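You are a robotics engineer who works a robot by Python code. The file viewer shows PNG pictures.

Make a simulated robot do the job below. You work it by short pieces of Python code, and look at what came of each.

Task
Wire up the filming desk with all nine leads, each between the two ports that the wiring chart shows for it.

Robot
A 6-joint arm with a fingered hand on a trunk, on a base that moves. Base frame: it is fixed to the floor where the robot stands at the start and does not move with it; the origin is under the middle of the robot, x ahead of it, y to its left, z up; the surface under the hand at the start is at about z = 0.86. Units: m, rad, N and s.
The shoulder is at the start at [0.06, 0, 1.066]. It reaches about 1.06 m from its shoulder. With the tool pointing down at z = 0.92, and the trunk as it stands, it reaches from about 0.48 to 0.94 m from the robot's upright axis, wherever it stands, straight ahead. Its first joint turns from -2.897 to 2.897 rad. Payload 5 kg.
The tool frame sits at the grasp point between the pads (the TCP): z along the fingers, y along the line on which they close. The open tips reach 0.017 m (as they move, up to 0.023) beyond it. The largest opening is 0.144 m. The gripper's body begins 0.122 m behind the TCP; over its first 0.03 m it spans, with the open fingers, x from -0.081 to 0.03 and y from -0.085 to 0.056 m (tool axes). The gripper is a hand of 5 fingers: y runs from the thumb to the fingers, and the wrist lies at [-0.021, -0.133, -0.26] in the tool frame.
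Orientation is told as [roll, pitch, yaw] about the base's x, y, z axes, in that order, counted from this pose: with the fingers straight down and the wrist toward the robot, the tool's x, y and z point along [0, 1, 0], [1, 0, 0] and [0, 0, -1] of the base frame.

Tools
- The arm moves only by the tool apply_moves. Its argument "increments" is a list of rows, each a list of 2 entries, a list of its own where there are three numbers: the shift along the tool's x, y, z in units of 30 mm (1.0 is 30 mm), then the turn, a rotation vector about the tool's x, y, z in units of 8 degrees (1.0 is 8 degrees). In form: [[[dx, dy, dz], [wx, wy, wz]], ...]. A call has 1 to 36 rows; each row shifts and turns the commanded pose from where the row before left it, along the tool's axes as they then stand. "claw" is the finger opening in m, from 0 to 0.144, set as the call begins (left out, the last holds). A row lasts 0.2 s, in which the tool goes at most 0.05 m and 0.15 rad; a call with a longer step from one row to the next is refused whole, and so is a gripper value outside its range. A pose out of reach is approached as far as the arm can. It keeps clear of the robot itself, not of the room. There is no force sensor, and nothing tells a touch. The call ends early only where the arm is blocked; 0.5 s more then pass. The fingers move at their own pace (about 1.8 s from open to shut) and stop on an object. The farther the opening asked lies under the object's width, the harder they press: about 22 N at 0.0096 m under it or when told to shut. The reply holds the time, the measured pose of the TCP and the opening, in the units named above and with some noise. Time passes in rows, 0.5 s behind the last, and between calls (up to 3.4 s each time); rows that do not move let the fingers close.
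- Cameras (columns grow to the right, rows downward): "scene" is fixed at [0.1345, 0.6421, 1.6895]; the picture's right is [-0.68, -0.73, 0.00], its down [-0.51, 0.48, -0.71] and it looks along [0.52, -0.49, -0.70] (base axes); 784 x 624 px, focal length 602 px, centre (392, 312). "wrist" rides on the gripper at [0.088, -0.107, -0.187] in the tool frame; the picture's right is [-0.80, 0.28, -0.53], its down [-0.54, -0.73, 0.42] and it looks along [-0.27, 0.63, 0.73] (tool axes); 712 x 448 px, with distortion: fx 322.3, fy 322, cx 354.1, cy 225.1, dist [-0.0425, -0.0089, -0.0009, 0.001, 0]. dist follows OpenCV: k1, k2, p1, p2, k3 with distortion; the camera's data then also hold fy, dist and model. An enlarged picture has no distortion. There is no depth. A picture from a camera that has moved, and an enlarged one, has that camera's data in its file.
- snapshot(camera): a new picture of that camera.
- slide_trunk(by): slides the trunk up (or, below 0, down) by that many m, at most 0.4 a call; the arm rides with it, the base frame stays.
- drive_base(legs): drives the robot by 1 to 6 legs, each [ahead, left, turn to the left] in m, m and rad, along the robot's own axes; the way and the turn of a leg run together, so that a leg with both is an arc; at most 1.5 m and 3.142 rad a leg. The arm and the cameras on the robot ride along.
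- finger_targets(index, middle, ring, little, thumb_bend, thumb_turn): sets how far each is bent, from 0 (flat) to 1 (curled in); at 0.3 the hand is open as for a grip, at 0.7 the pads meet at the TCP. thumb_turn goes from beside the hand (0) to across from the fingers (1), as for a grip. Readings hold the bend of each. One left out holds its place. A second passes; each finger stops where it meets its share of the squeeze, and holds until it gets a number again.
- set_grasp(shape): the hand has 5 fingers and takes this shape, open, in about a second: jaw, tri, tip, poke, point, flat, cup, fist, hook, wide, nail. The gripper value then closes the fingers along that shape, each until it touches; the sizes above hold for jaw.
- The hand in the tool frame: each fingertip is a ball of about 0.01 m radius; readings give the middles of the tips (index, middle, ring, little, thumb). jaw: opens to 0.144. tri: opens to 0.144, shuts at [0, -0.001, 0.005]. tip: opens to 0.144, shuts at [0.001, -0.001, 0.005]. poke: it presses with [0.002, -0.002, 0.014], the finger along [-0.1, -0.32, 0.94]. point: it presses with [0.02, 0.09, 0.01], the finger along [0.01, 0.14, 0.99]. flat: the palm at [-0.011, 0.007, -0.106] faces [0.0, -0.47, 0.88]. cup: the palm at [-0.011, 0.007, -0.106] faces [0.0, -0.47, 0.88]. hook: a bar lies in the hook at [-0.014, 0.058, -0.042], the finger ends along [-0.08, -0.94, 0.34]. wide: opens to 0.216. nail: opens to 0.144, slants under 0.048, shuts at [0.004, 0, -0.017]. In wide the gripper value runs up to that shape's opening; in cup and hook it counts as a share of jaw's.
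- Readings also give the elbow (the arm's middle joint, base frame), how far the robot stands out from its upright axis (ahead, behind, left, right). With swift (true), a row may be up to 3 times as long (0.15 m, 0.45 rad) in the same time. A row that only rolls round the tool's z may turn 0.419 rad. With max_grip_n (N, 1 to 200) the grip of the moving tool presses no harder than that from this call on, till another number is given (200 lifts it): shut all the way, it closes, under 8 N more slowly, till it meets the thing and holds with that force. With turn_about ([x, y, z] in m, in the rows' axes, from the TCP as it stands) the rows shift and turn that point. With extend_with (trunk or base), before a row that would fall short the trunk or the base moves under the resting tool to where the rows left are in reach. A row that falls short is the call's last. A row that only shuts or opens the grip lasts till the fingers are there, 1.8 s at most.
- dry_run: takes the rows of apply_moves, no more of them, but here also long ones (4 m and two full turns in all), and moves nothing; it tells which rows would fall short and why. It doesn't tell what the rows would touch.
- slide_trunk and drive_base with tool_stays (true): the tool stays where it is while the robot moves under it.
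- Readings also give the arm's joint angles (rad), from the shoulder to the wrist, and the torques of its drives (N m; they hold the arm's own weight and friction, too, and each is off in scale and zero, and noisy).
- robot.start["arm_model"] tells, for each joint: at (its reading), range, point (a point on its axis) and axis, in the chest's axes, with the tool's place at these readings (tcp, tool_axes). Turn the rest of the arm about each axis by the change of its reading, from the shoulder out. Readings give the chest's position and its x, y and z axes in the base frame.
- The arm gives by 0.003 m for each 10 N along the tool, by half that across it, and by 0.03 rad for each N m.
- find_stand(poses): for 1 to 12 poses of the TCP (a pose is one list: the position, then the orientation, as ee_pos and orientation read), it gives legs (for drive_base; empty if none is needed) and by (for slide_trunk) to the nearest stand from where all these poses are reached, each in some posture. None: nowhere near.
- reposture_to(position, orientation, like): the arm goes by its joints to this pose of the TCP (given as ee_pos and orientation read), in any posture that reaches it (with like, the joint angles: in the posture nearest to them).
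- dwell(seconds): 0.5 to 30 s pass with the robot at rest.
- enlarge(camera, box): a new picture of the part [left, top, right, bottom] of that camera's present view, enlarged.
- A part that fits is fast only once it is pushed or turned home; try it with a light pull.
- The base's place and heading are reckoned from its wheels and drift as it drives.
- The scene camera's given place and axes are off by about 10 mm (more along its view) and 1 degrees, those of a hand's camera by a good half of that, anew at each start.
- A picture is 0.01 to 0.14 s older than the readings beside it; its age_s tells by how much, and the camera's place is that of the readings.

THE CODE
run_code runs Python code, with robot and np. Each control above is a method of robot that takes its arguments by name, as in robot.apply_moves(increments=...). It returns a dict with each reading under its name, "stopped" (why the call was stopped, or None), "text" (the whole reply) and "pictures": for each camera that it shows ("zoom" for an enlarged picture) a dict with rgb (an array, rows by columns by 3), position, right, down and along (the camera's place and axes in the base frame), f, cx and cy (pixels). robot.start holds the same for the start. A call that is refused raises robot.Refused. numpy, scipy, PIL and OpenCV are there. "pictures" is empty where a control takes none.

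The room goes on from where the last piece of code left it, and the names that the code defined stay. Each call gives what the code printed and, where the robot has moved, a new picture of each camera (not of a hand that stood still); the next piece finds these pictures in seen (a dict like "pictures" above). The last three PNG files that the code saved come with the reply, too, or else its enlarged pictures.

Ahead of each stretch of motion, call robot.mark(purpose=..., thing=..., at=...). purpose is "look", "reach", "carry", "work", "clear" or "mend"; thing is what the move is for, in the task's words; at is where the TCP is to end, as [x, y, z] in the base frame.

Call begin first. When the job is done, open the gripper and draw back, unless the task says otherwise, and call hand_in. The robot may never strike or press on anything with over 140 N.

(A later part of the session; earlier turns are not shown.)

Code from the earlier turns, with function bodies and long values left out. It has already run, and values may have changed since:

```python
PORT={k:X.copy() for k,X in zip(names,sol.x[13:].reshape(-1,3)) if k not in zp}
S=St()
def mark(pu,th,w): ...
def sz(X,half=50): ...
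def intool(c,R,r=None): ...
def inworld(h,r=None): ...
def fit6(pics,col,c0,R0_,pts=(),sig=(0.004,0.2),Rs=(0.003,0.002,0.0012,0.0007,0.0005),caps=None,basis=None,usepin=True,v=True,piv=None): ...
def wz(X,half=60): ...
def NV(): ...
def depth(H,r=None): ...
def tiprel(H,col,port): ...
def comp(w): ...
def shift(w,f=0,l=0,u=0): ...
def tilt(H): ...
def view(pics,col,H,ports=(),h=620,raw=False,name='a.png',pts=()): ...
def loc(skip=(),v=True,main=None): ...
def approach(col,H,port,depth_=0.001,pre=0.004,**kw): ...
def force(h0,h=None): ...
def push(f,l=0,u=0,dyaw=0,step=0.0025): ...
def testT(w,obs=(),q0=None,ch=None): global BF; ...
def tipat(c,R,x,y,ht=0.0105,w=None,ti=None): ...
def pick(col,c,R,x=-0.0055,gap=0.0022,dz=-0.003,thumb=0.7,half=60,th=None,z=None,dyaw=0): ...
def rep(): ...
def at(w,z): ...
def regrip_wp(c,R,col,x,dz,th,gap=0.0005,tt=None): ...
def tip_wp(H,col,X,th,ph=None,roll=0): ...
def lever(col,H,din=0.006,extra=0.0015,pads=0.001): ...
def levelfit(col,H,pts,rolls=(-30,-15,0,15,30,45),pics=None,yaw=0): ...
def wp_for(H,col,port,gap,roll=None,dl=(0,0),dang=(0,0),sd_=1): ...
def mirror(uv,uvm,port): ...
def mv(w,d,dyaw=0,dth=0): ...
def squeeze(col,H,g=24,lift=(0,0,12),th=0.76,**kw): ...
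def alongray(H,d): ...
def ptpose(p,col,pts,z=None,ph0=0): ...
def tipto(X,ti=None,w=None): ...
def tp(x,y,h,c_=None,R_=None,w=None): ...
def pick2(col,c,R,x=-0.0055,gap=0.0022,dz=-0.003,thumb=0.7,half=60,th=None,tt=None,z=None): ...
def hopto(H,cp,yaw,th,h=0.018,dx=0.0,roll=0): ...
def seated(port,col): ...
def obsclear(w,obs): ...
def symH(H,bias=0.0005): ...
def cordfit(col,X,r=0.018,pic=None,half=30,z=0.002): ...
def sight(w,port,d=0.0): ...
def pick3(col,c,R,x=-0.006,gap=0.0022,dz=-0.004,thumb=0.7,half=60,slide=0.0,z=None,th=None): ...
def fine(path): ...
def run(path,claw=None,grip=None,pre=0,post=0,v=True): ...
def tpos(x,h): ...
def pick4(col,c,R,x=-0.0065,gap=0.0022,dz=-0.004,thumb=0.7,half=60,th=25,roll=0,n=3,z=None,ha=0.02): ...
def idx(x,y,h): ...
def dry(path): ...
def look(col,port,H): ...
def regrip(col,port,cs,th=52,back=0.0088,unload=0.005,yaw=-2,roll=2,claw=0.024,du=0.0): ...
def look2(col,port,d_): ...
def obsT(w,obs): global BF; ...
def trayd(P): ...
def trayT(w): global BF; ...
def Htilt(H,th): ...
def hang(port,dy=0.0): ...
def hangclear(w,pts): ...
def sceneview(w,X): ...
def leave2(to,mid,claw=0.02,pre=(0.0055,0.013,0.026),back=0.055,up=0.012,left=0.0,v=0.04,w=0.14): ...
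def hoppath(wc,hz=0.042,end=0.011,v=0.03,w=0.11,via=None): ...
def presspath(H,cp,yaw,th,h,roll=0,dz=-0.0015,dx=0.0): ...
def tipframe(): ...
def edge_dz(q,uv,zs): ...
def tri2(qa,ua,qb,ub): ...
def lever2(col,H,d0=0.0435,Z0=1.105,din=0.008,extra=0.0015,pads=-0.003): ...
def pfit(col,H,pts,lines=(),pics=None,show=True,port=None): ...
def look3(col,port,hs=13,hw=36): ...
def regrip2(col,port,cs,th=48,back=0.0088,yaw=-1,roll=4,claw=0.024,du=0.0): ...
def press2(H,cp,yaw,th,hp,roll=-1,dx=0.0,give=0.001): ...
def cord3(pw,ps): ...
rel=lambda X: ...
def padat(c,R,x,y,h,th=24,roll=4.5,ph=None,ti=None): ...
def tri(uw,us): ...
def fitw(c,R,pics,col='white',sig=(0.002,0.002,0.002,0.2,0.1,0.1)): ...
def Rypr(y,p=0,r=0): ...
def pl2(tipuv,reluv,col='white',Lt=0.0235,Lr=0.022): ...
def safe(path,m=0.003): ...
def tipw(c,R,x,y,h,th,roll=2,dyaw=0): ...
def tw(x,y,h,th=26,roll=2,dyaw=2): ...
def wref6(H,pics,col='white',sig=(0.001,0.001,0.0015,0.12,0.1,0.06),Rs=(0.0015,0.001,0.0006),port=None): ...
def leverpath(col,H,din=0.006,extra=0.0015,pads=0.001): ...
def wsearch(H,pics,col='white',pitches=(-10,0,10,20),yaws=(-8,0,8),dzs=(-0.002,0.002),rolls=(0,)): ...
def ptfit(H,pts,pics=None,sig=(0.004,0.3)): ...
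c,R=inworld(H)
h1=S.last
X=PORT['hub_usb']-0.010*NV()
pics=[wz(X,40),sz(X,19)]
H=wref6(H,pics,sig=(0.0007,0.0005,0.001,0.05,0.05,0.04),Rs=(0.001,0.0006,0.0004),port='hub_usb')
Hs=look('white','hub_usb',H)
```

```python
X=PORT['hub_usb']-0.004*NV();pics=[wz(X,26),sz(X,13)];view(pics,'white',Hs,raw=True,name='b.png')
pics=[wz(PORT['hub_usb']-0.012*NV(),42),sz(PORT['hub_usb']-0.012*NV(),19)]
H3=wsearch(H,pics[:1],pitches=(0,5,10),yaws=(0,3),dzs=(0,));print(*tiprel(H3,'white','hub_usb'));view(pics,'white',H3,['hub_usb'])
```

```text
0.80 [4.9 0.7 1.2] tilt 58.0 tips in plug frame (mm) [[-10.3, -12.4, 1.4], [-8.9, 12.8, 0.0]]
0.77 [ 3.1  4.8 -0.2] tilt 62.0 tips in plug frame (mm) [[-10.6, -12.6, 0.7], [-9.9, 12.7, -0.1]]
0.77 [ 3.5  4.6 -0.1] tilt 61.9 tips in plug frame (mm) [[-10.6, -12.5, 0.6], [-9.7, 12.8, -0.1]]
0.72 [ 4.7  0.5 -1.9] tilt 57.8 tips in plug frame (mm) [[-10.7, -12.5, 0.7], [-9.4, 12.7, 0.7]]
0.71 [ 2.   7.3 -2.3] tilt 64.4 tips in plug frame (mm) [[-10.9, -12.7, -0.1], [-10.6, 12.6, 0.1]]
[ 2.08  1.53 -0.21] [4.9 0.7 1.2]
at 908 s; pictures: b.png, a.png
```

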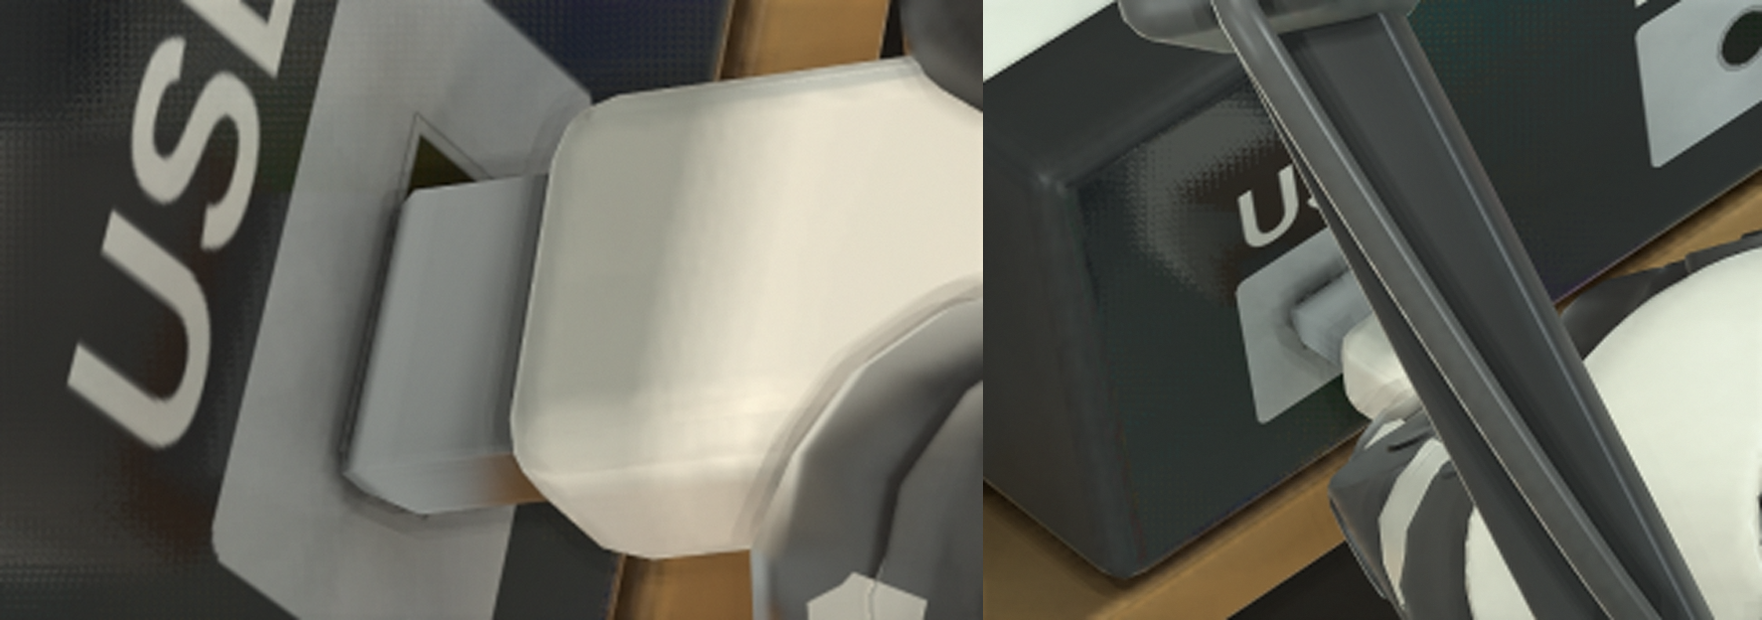

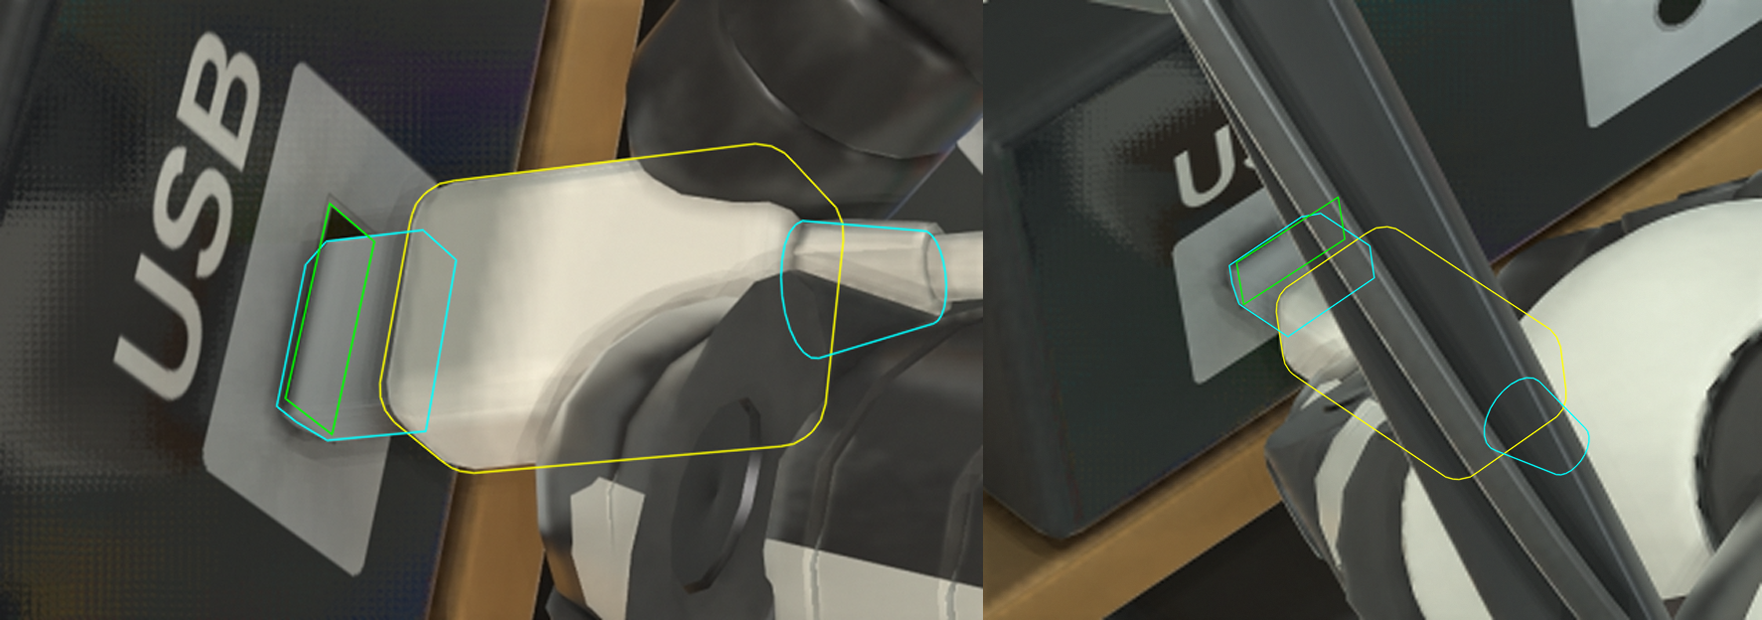

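```python
w0=S.w.copy();path=[shift(w0,-0.0025,-0.0006,0),shift(w0,-0.003,-0.0017,-0.0002),shift(w0,-0.0015,-0.0018,-0.0002),shift(w0,0.0005,-0.0017,-0.0003),shift(w0,0.0025,-0.0016,-0.0005)]
run(path);print(force(h1)[0]);Hs=look('white','hub_usb',H)
```

```text
t 909.1 err mm [-4.9 -1.5  3.1] mrad [19. -2. 10.] w 0.0 tq [-0.95, -18.69, 0.82, -19.26, -3.96, -3.2, -0.19]
[10.2  2.  -0.2]
in by 1.4 of 9.5 L,U [-0.86  0.18] yaw -2.2 pitch -1.7 roll -0.7 score 0.45 lag [-5.4 -1.6  3.5]
tips in plug frame (mm) [[-4.4, -15.5, 0.6], [-9.0, 8.4, -0.4]]
at 909 s; pictures: scene, wrist, a.png
```

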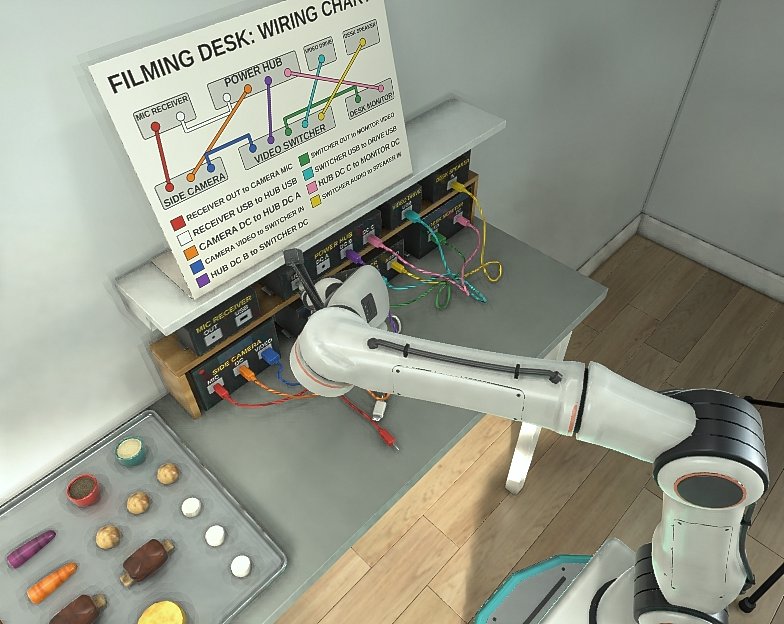

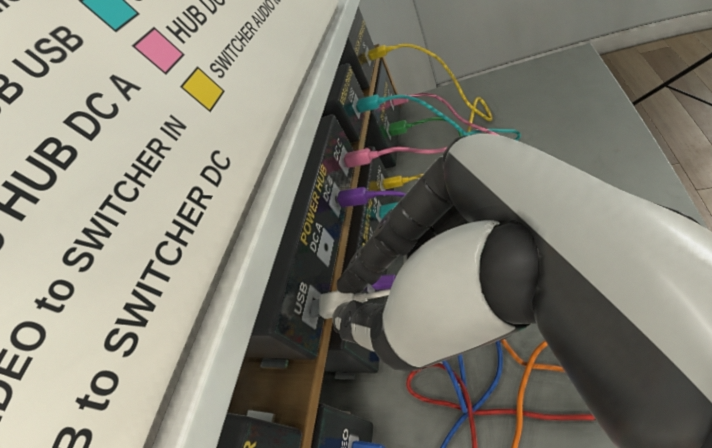

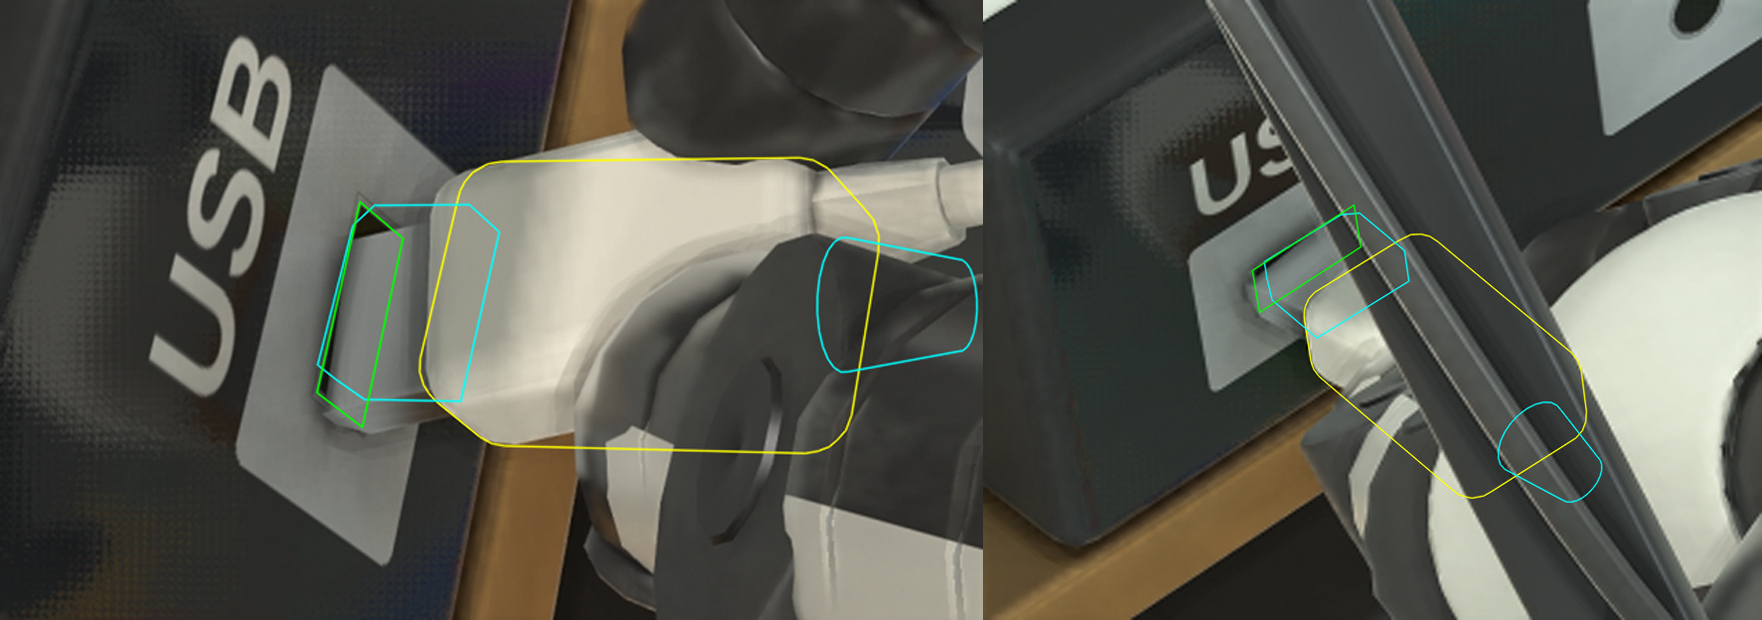

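```python
mark('mend','white lead',shift(S.w,-0.012));push(-0.012,0.0005,0,step=0.004);rep()
loc(main='hub_usb');X=PORT['hub_usb']-0.014*NV();pics=[wz(X,42),sz(X,19)]
H=wsearch(H,pics[:1],pitches=(0,5),yaws=(0,5,10),dzs=(0,));H=wref6(H,pics,sig=(0.0007,0.0005,0.001,0.05,0.05,0.04),Rs=(0.001,0.0006,0.0004),port='hub_usb')
```

```text
t 910.1 err mm [-2.6  0.5  2.2] mrad [17. -6. 10.] w 0.0 tq [-0.55, -19.59, 0.56, -18.47, -3.29, -1.2, -0.38]
force F,L,U [ 0.4  0.1 -0.8] [ 0.3  0.1 -0.3 -0.5  0.1  0.  -0.1]
910.1 [0.0025, 0.0088, 0.0069] [0.0024, -0.0174, 0.0059] [0.67, 1.0, 1.0, 1.0, 0.67, 1.0] F [ 0.7  1.4 -0. ] h [145. 149.] dist 26.2 0.0
loc d [ 0.8 -2.3  0.7] [ 0. -0. -2.] +- [0.7 0.3 1. ] {'hub_usb': 0.01, 'hub_a': 0.06, 'hub_b': 0.01, 'hub_c': 0.02}
0.70 [-2.2 -3.   6.2] tilt 54.0 tips in plug frame (mm) [[-8.4, -12.7, 0.4], [-8.3, 13.5, 1.5]]
0.49 [-3.   4.2 -0.4] tilt 61.2 tips in plug frame (mm) [[-8.3, -12.5, -1.9], [-9.0, 13.4, 2.3]]
0.29 [11.1  6.4  2.6] tilt 64.5 tips in plug frame (mm) [[-10.5, -12.6, 0.3], [-5.1, 12.8, 3.8]]
0.24 [15.3  0.2  2. ] tilt 58.6 tips in plug frame (mm) [[-13.8, -12.7, 0.0], [-6.0, 12.1, 3.2]]
0.24 [7.6 2.6 2.6] tilt 60.3 tips in plug frame (mm) [[-11.8, -13.1, -0.3], [-7.7, 12.6, 2.7]]
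fit d [0.  0.  0.1] [ 1.7 -0.1 -0.1] +- [0.5 0.3 0.6] [2.3 1.6 1.1] n [42, 66, 4, 47] rms 0.1
[0.7229 0.2611 1.0085] h 147.3 [-2.4 -3.2  7.9] tilt 53.9
tips in plug frame (mm) [[-8.4, -12.8, 0.7], [-8.4, 13.5, 1.1]]
tip [-3.27 -5.12  1.73] [-2.4 -3.2  7.9]
at 910 s; pictures: scene, wrist, a.png
```

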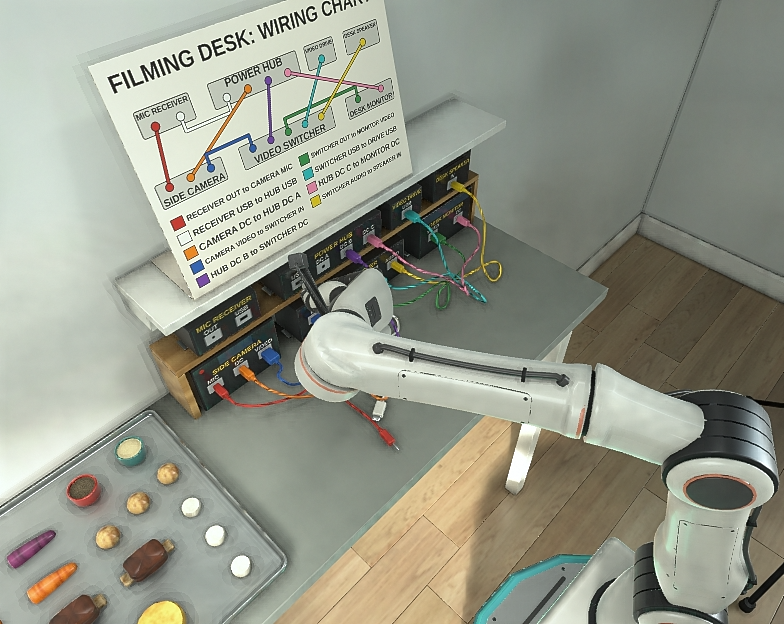

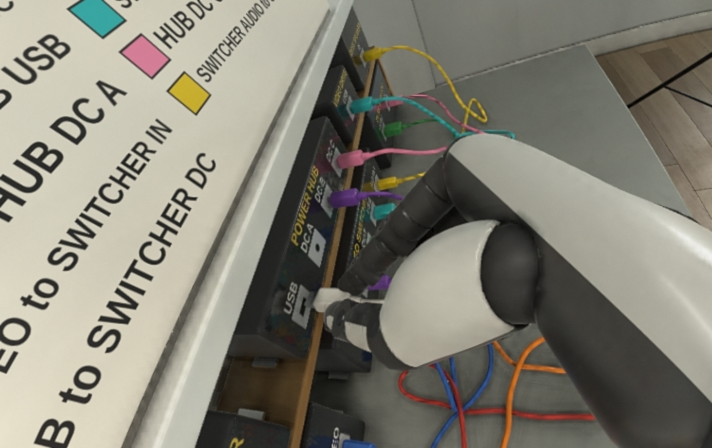

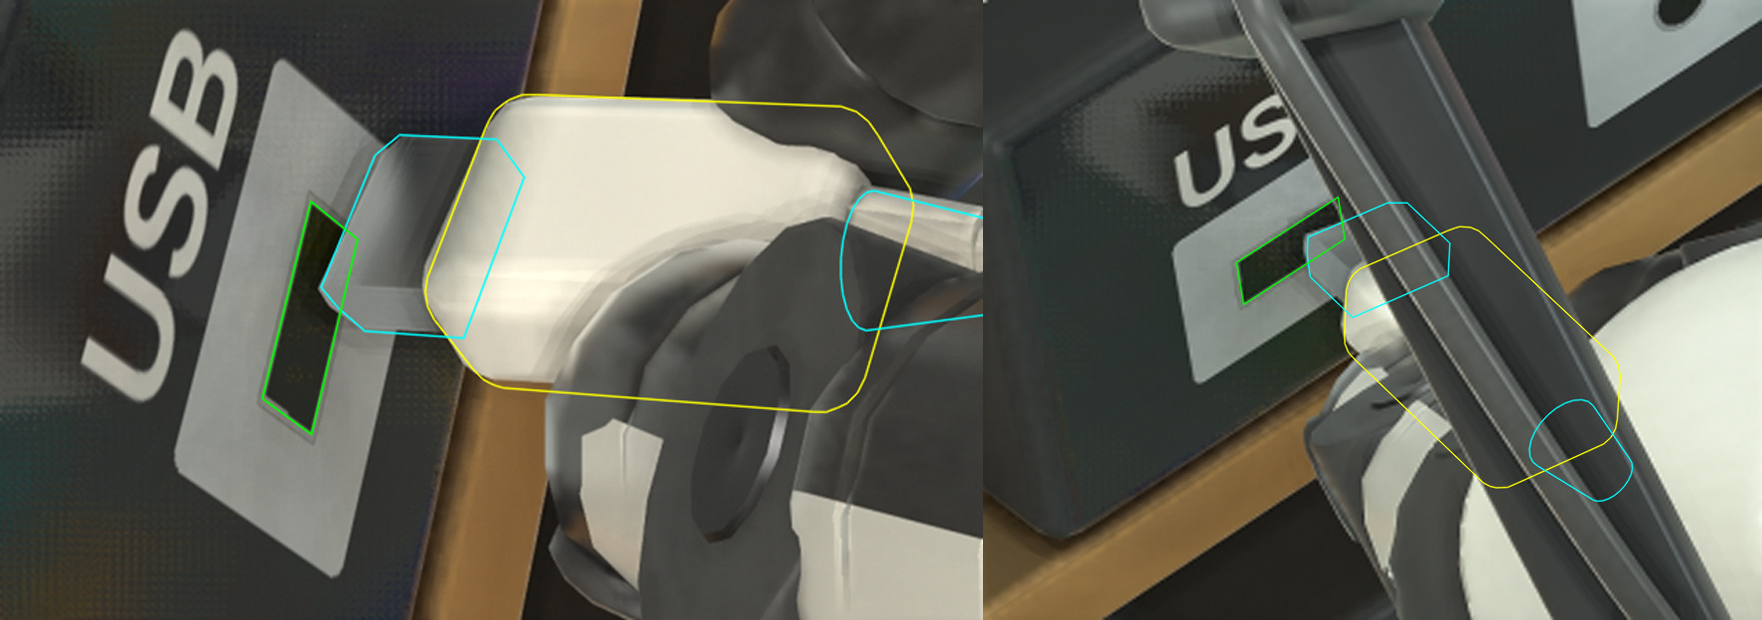

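```python
wb=comp(wp_for(H,'white','hub_usb',0.0012));print(S.w,wb)
path=[shift((S.w+wb)/2,-0.0015),shift(wb,-0.0012),wb];safe(path);run(path);h1=S.last
loc(main='hub_usb');X=PORT['hub_usb']-0.010*NV();pics=[wz(X,40),sz(X,19)]
H=wref6(H,pics,sig=(0.0007,0.0005,0.001,0.06,0.05,0.04),Rs=(0.001,0.0006,0.0004),port='hub_usb')
```

```text
[ 0.7152  0.2638  1.0045  2.5969 57.026   1.      3.394 ] [ 0.7169  0.2661  1.0045  7.1783 53.0773  1.     -4.1704]
rows 3 clear rack/shelf/chart/table [0.019 0.049 0.068 0.121] [(2, 0), (2, 6), (2, 7), (0, 13)] lim 0.72 q6 1.52 dq 0.07 err 0.0000 [-0.53  0.13  1.54 -1.54  1.52  2.22]
t 911.5 err mm [-1.8 -0.2  2.4] mrad [16. -5.  7.] w 0.0 tq [-0.13, -19.26, 0.81, -17.43, -3.49, -1.3, -0.22]
loc d [-1.  -1.3  0.1] [ 0. -0. -2.] +- [0.8 0.5 1. ] {'hub_usb': 0.0, 'hub_a': 0.02, 'hub_b': 0.02, 'hub_c': 0.0}
fit d [-0.1  0.  -0.4] [-0.1  1.1  0.4] +- [0.5 0.4 0.8] [2.7 2.1 1.4] n [0, 43, 2, 56] rms 0.09
[0.7237 0.2646 1.0074] h 146.1 [ 2.6  1.2 -0.2] tilt 55.0
tips in plug frame (mm) [[-8.5, -11.9, 0.8], [-10.7, 14.5, -1.0]]
tip [-2.22  0.37 -1.22] [ 2.6  1.2 -0.2]
at 912 s; pictures: scene, wrist, a.png
```

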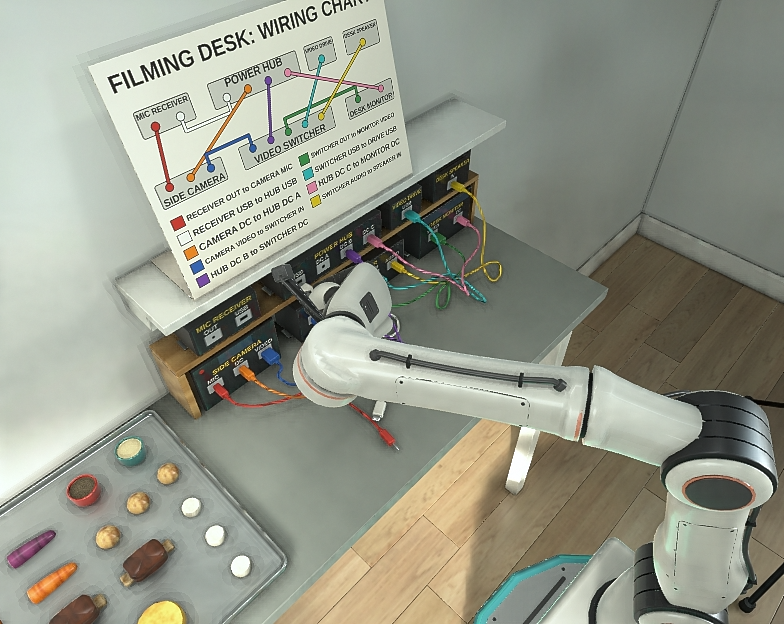

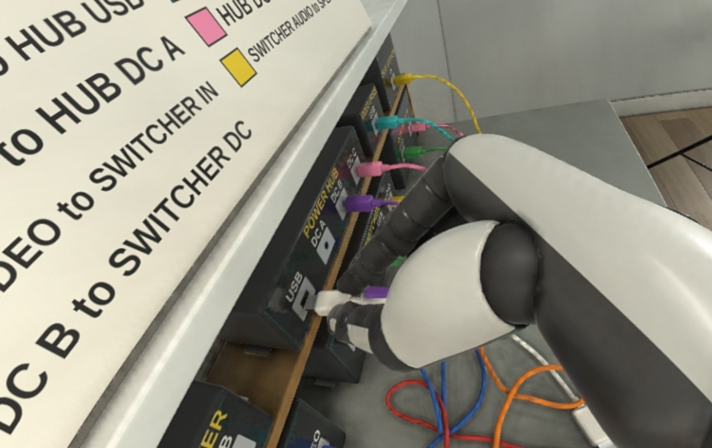

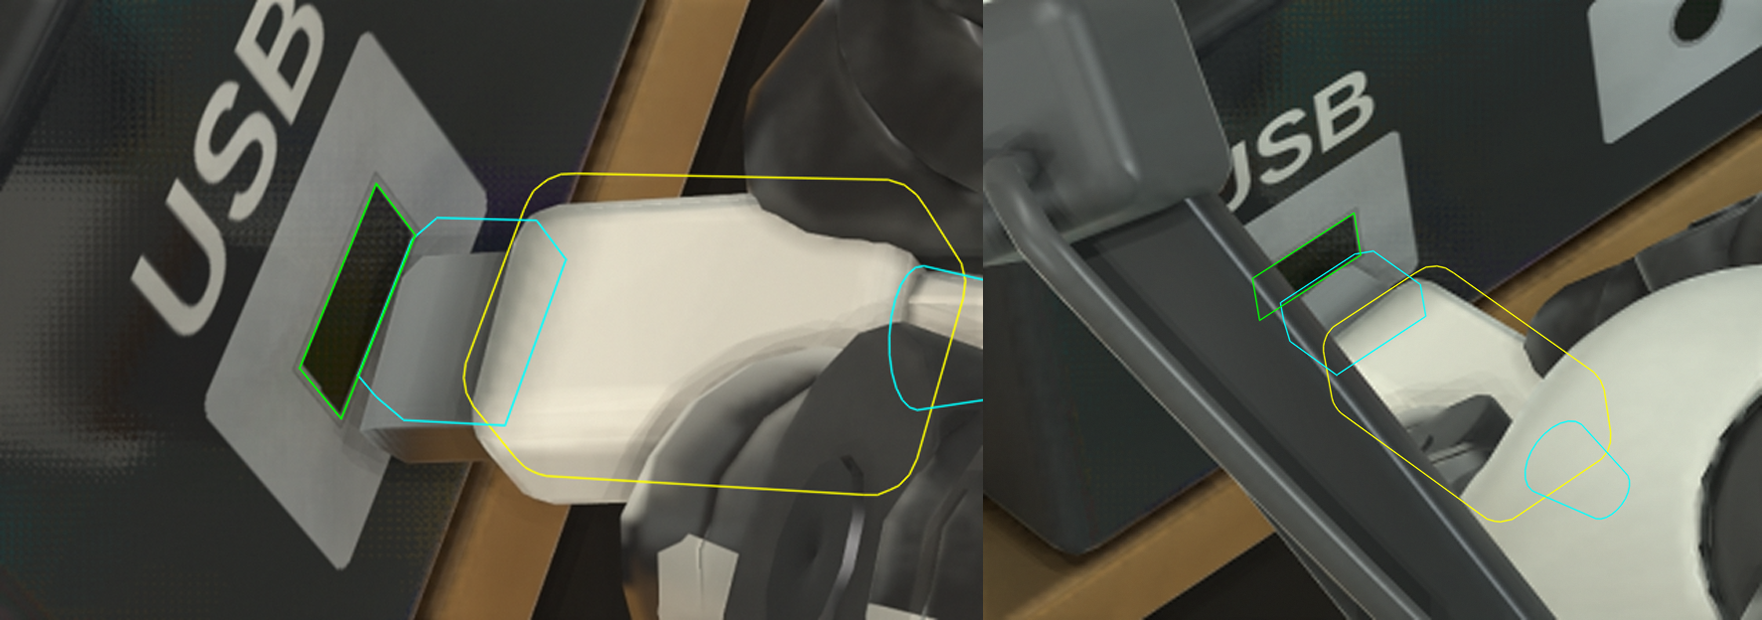

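```python
pics=[wz(X,40),sz(X,19)]
H=wsearch(H,pics,pitches=(0,4),yaws=(3,6),dzs=(0,),rolls=(0,-5));H=wref6(H,pics,sig=(0.0007,0.0005,0.001,0.06,0.05,0.04),Rs=(0.001,0.0006,0.0004),port='hub_usb')
```

```text
0.63 [ 5.8  2.4 -2.9] tilt 56.0 tips in plug frame (mm) [[-8.8, -12.9, 0.1], [-9.5, 13.7, -0.5]]
0.63 [ 6.1  2.1 -2.7] tilt 55.7 tips in plug frame (mm) [[-8.7, -12.9, 0.1], [-9.3, 13.7, -0.5]]
0.62 [ 6.7  0.9 -3.7] tilt 54.5 tips in plug frame (mm) [[-8.7, -12.8, 0.1], [-9.0, 13.8, -0.1]]
0.62 [ 6.   2.2 -4.5] tilt 55.8 tips in plug frame (mm) [[-8.8, -12.8, -0.2], [-9.3, 13.7, -0.0]]
0.62 [ 6.7  1.  -1.6] tilt 54.5 tips in plug frame (mm) [[-8.7, -12.8, 0.5], [-9.0, 13.7, -0.7]]
fit d [-0.  -0.1 -0.1] [-0.1 -0.3  0.3] +- [0.5 0.3 0.5] [2.4 1.4 1. ] n [46, 64, 27, 28] rms 0.07
[0.7231 0.2659 1.0072] h 146.0 [ 6.2  2.1 -3. ] tilt 55.6
tips in plug frame (mm) [[-8.8, -12.8, 0.2], [-9.3, 13.8, -0.3]]
tip [-2.83  3.15 -1.7 ] [ 6.2  2.1 -3. ]
at 912 s; pictures: a.png
```

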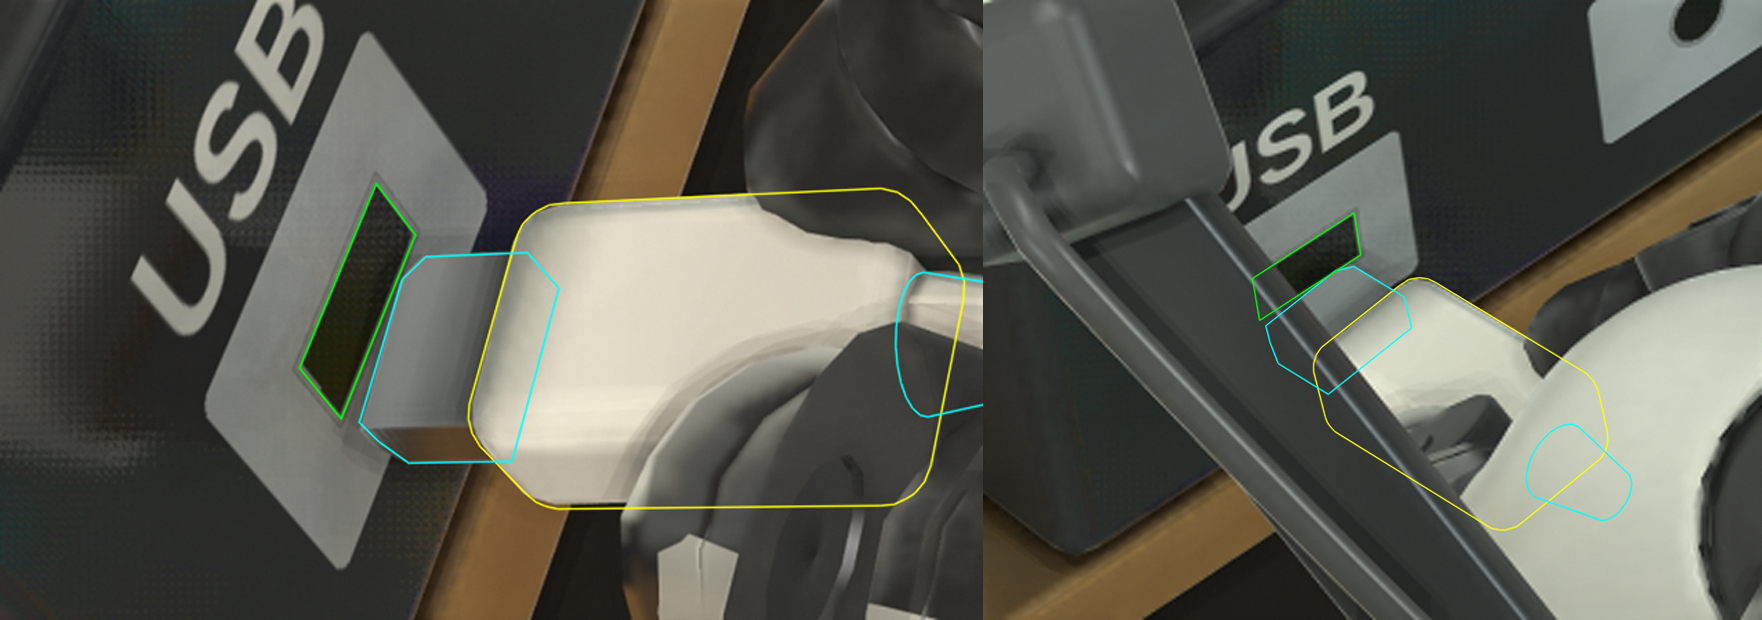

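```python
wb=comp(wp_for(H,'white','hub_usb',0.0016));print(S.w,wb)
path=[shift((S.w+wb)/2,-0.001),shift(wb,-0.0008),wb];safe(path);run(path);h1=S.last
loc(main='hub_usb');X=PORT['hub_usb']-0.010*NV();pics=[wz(X,40),sz(X,19)]
H=wref6(H,pics,sig=(0.0007,0.0005,0.001,0.06,0.05,0.04),Rs=(0.002,0.001,0.0006,0.0004),port='hub_usb')
```

```text
[ 0.7169  0.2661  1.0045  7.1783 53.0773  1.     -4.1704] [ 0.7181  0.2652  1.0051  3.3027 55.2651  1.     -1.2552]
rows 3 clear rack/shelf/chart/table [0.019 0.046 0.066 0.121] [(2, 1), (2, 6), (2, 7), (1, 13)] lim 0.72 q6 1.55 dq 0.04 err 0.0000 [-0.53  0.15  1.51 -1.55  1.57  2.28]
t 912.5 err mm [-4.4  0.3  2.6] mrad [12. -2.  9.] w 0.0 tq [0.19, -20.3, 0.89, -17.7, -3.36, -1.29, -0.4]
loc d [ 1.1 -1.   0.5] [ 2. -0. -2.] +- [0.8 0.5 1. ] {'hub_usb': 0.01, 'hub_a': 0.06, 'hub_b': 0.03, 'hub_c': 0.01}
fit d [ 0.2  0.2 -0. ] [-1.  -0.5  1.6] +- [0.5 0.3 0.6] [2.6 1.5 1.1] n [47, 64, 26, 29] rms 0.09
[0.724  0.2654 1.0085] h 147.3 [ 4.2 -0.2 -1.1] tilt 55.2
tips in plug frame (mm) [[-10.1, -12.9, -0.0], [-9.2, 13.9, -0.0]]
tip [-1.86  1.83  0.54] [ 4.2 -0.2 -1.1]
at 913 s; pictures: scene, wrist, a.png
```

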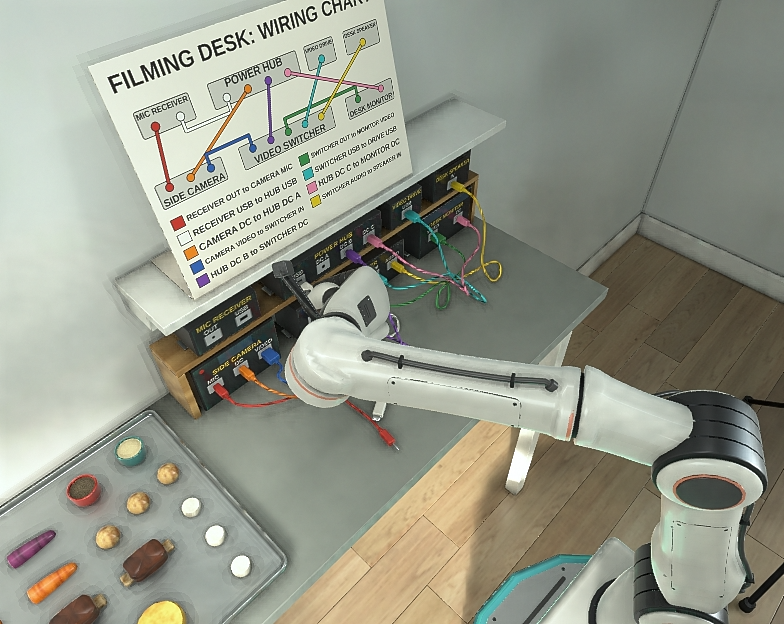

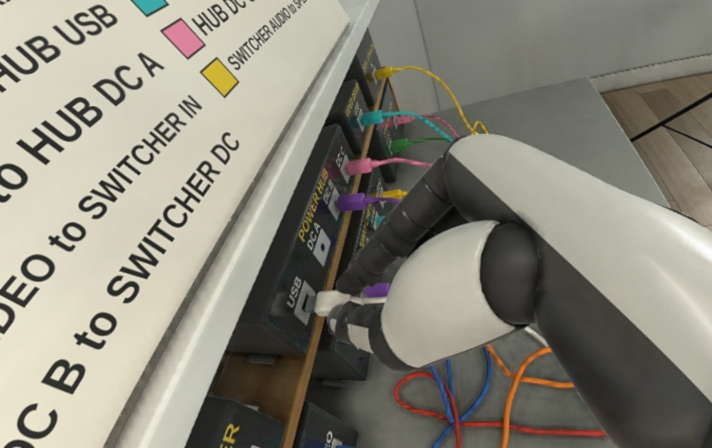

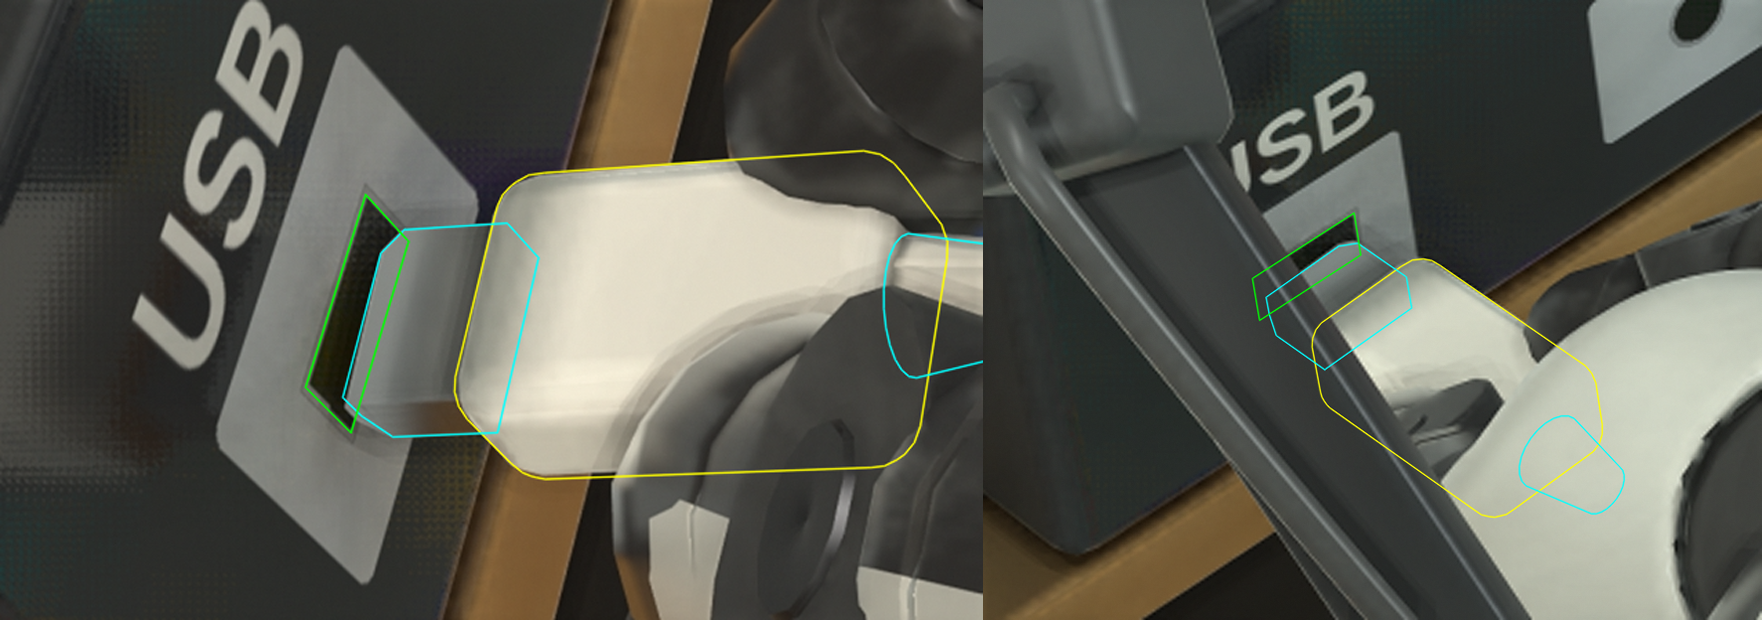

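```python
w0=S.w.copy();wb=shift(w0,0.0010,-0.0016,-0.0004);wb[3]-=0.8
run([shift(wb,-0.001),wb]);h1=S.last
loc(main='hub_usb');X=PORT['hub_usb']-0.010*NV();pics=[wz(X,40),sz(X,19)]
H=wref6(H,pics,sig=(0.0007,0.0005,0.001,0.06,0.05,0.04),Rs=(0.002,0.001,0.0006,0.0004),port='hub_usb')
```

```text
t 913.2 err mm [-2.6 -0.2  0.6] mrad [19. -6.  3.] w 0.0 tq [0.31, -20.33, 0.83, -18.08, -3.53, -1.19, -0.34]
loc d [ 0.3 -0.9  1.8] [-1. -1. -1.] +- [0.8 0.5 1.1] {'hub_usb': 0.0, 'hub_a': 0.02, 'hub_b': 0.06, 'hub_c': 0.02}
fit d [-0.1  0.  -0.1] [-0.8 -0.2  0.2] +- [0.5 0.3 0.6] [2.4 1.4 0.9] n [47, 64, 34, 58] rms 0.07
[0.7261 0.2633 1.0075] h 146.2 [ 3.2 -0.7 -1.7] tilt 55.0
tips in plug frame (mm) [[-10.0, -12.9, -0.1], [-9.1, 13.9, 0.3]]
tip [ 0.12 -0.78 -0.33] [ 3.2 -0.7 -1.7]
at 913 s; pictures: scene, wrist, a.png
```

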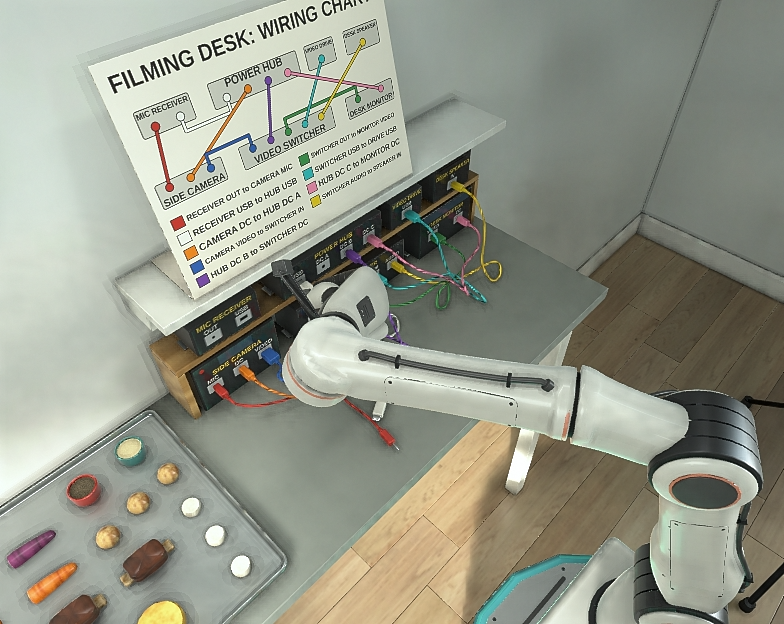

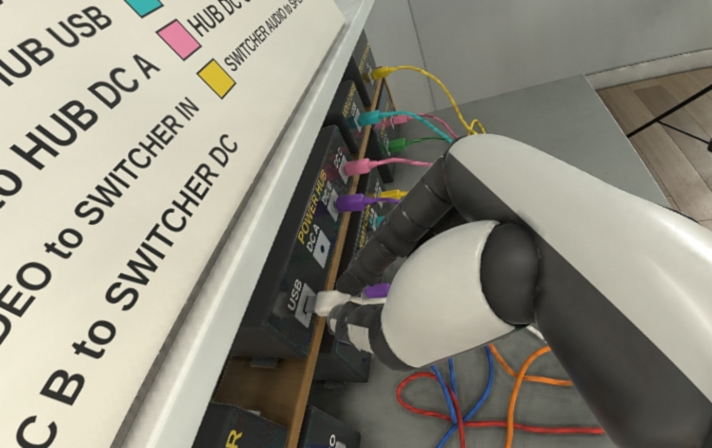

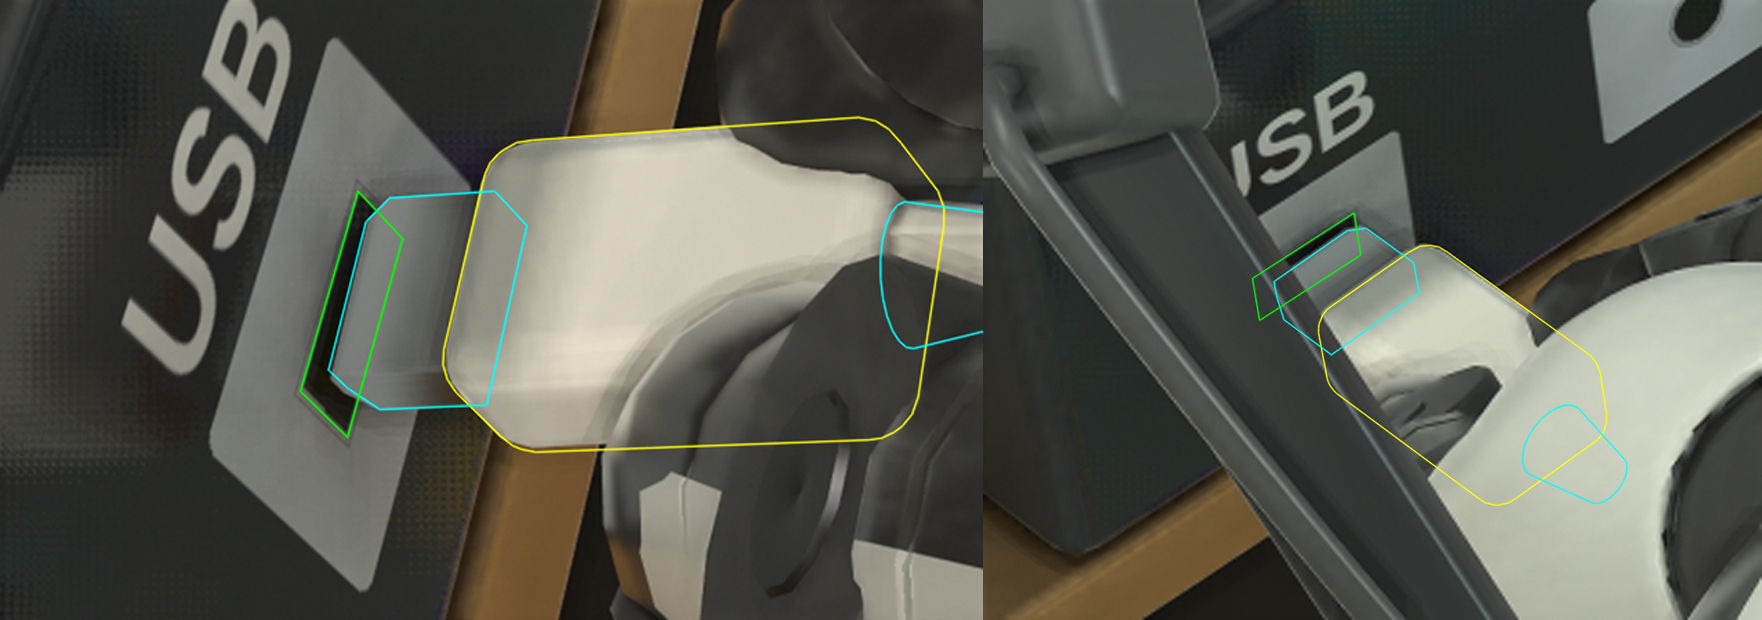

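```python
mark('work','white lead',shift(S.w,0.0095));push(0.005,0.0003,0.0001,step=0.0017)
def wlook(H,port,col='white',**kw):
    loc(main=port,v=False);X=PORT[port]-0.010*NV();pics=[wz(X,40),sz(X,19)];c,R=inworld(H)
    c,R=fit6(pics,col,c,R,sig=(0.001,0.0007,0.001,0.06,0.06,0.06),Rs=(0.002,0.001,0.0006,0.0004),usepin=False,v=False);H=intool(c,R);depth(H);print('tip',*tiprel(H,col,port),'tilt %.1f'%tilt(H));view(pics,col,H,[port]);return H
H=wlook(H,'hub_usb')
```

```text
t 914.3 err mm [-4.1 -0.6  1.8] mrad [17. -5.  4.] w 0.0 tq [0.13, -20.06, 0.74, -18.19, -3.66, -1.62, -0.23]
force F,L,U [2.1 0.4 0.1] [-0.1 -0.1 -0.1  0.2  0.  -0.   0.1]
tips in plug frame (mm) [[-9.0, -12.2, 0.9], [-8.3, 14.0, 0.5]]
tip [ 2.96 -0.66 -1.54] [ 4.2  1.1 -1.6] tilt 56.7
at 914 s; pictures: scene, wrist, a.png
```

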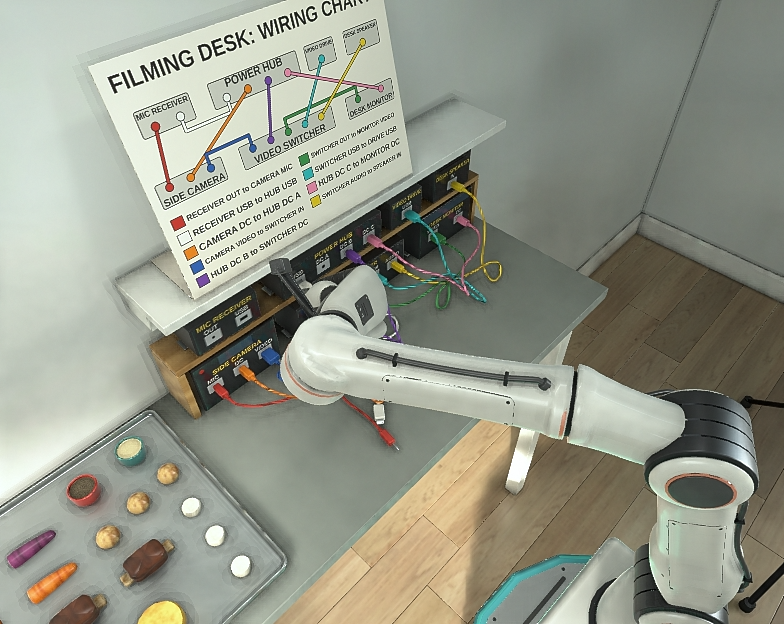

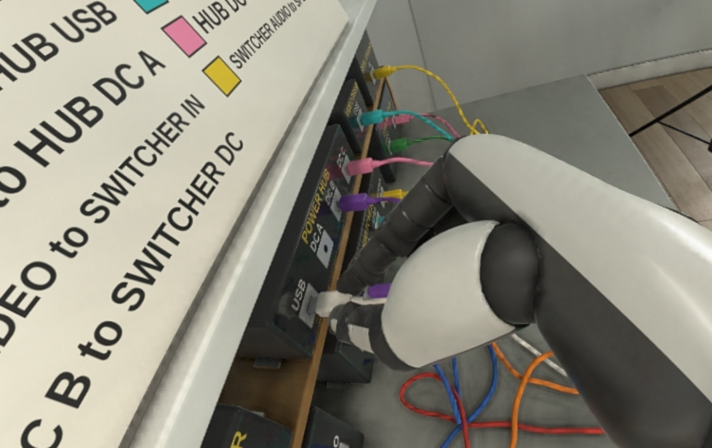

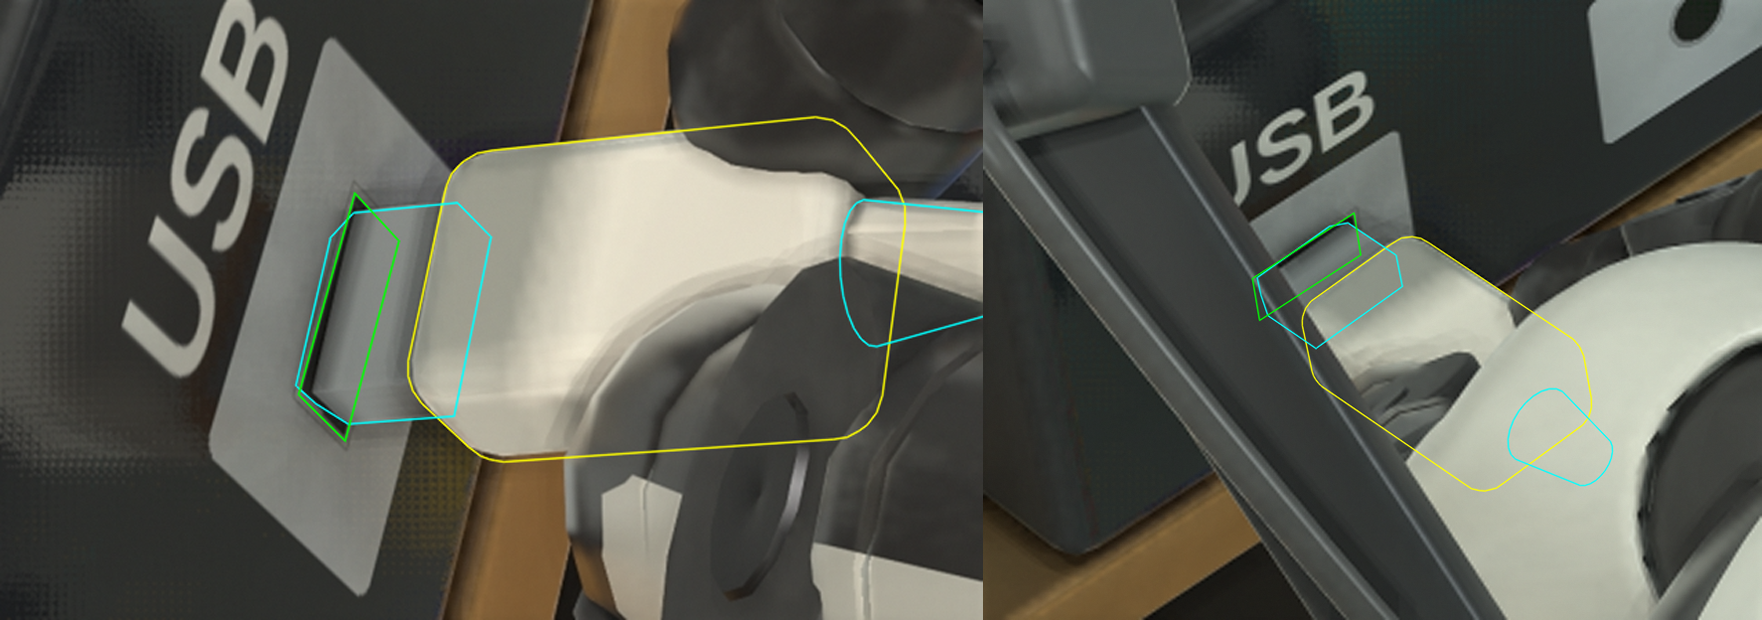

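```python
push(0.006,0.0008,0.0008,step=0.002);H=wlook(H,'hub_usb')
```

```text
t 915.2 err mm [-8.2 -1.3  3.6] mrad [21. -5.  2.] w 0.0 tq [0.41, -18.61, 0.76, -19.1, -4.42, -3.5, -0.16]
force F,L,U [12.2  1.4  0.3] [-0.1 -0.5 -0.1  0.6 -0.  -0.  -0. ]
tips in plug frame (mm) [[-8.0, -12.1, 1.5], [-9.2, 12.8, -0.1]]
tip [ 4.5  -0.15 -0.78] [ 4.4  3.7 -1. ] tilt 59.3
at 915 s; pictures: scene, wrist, a.png
```

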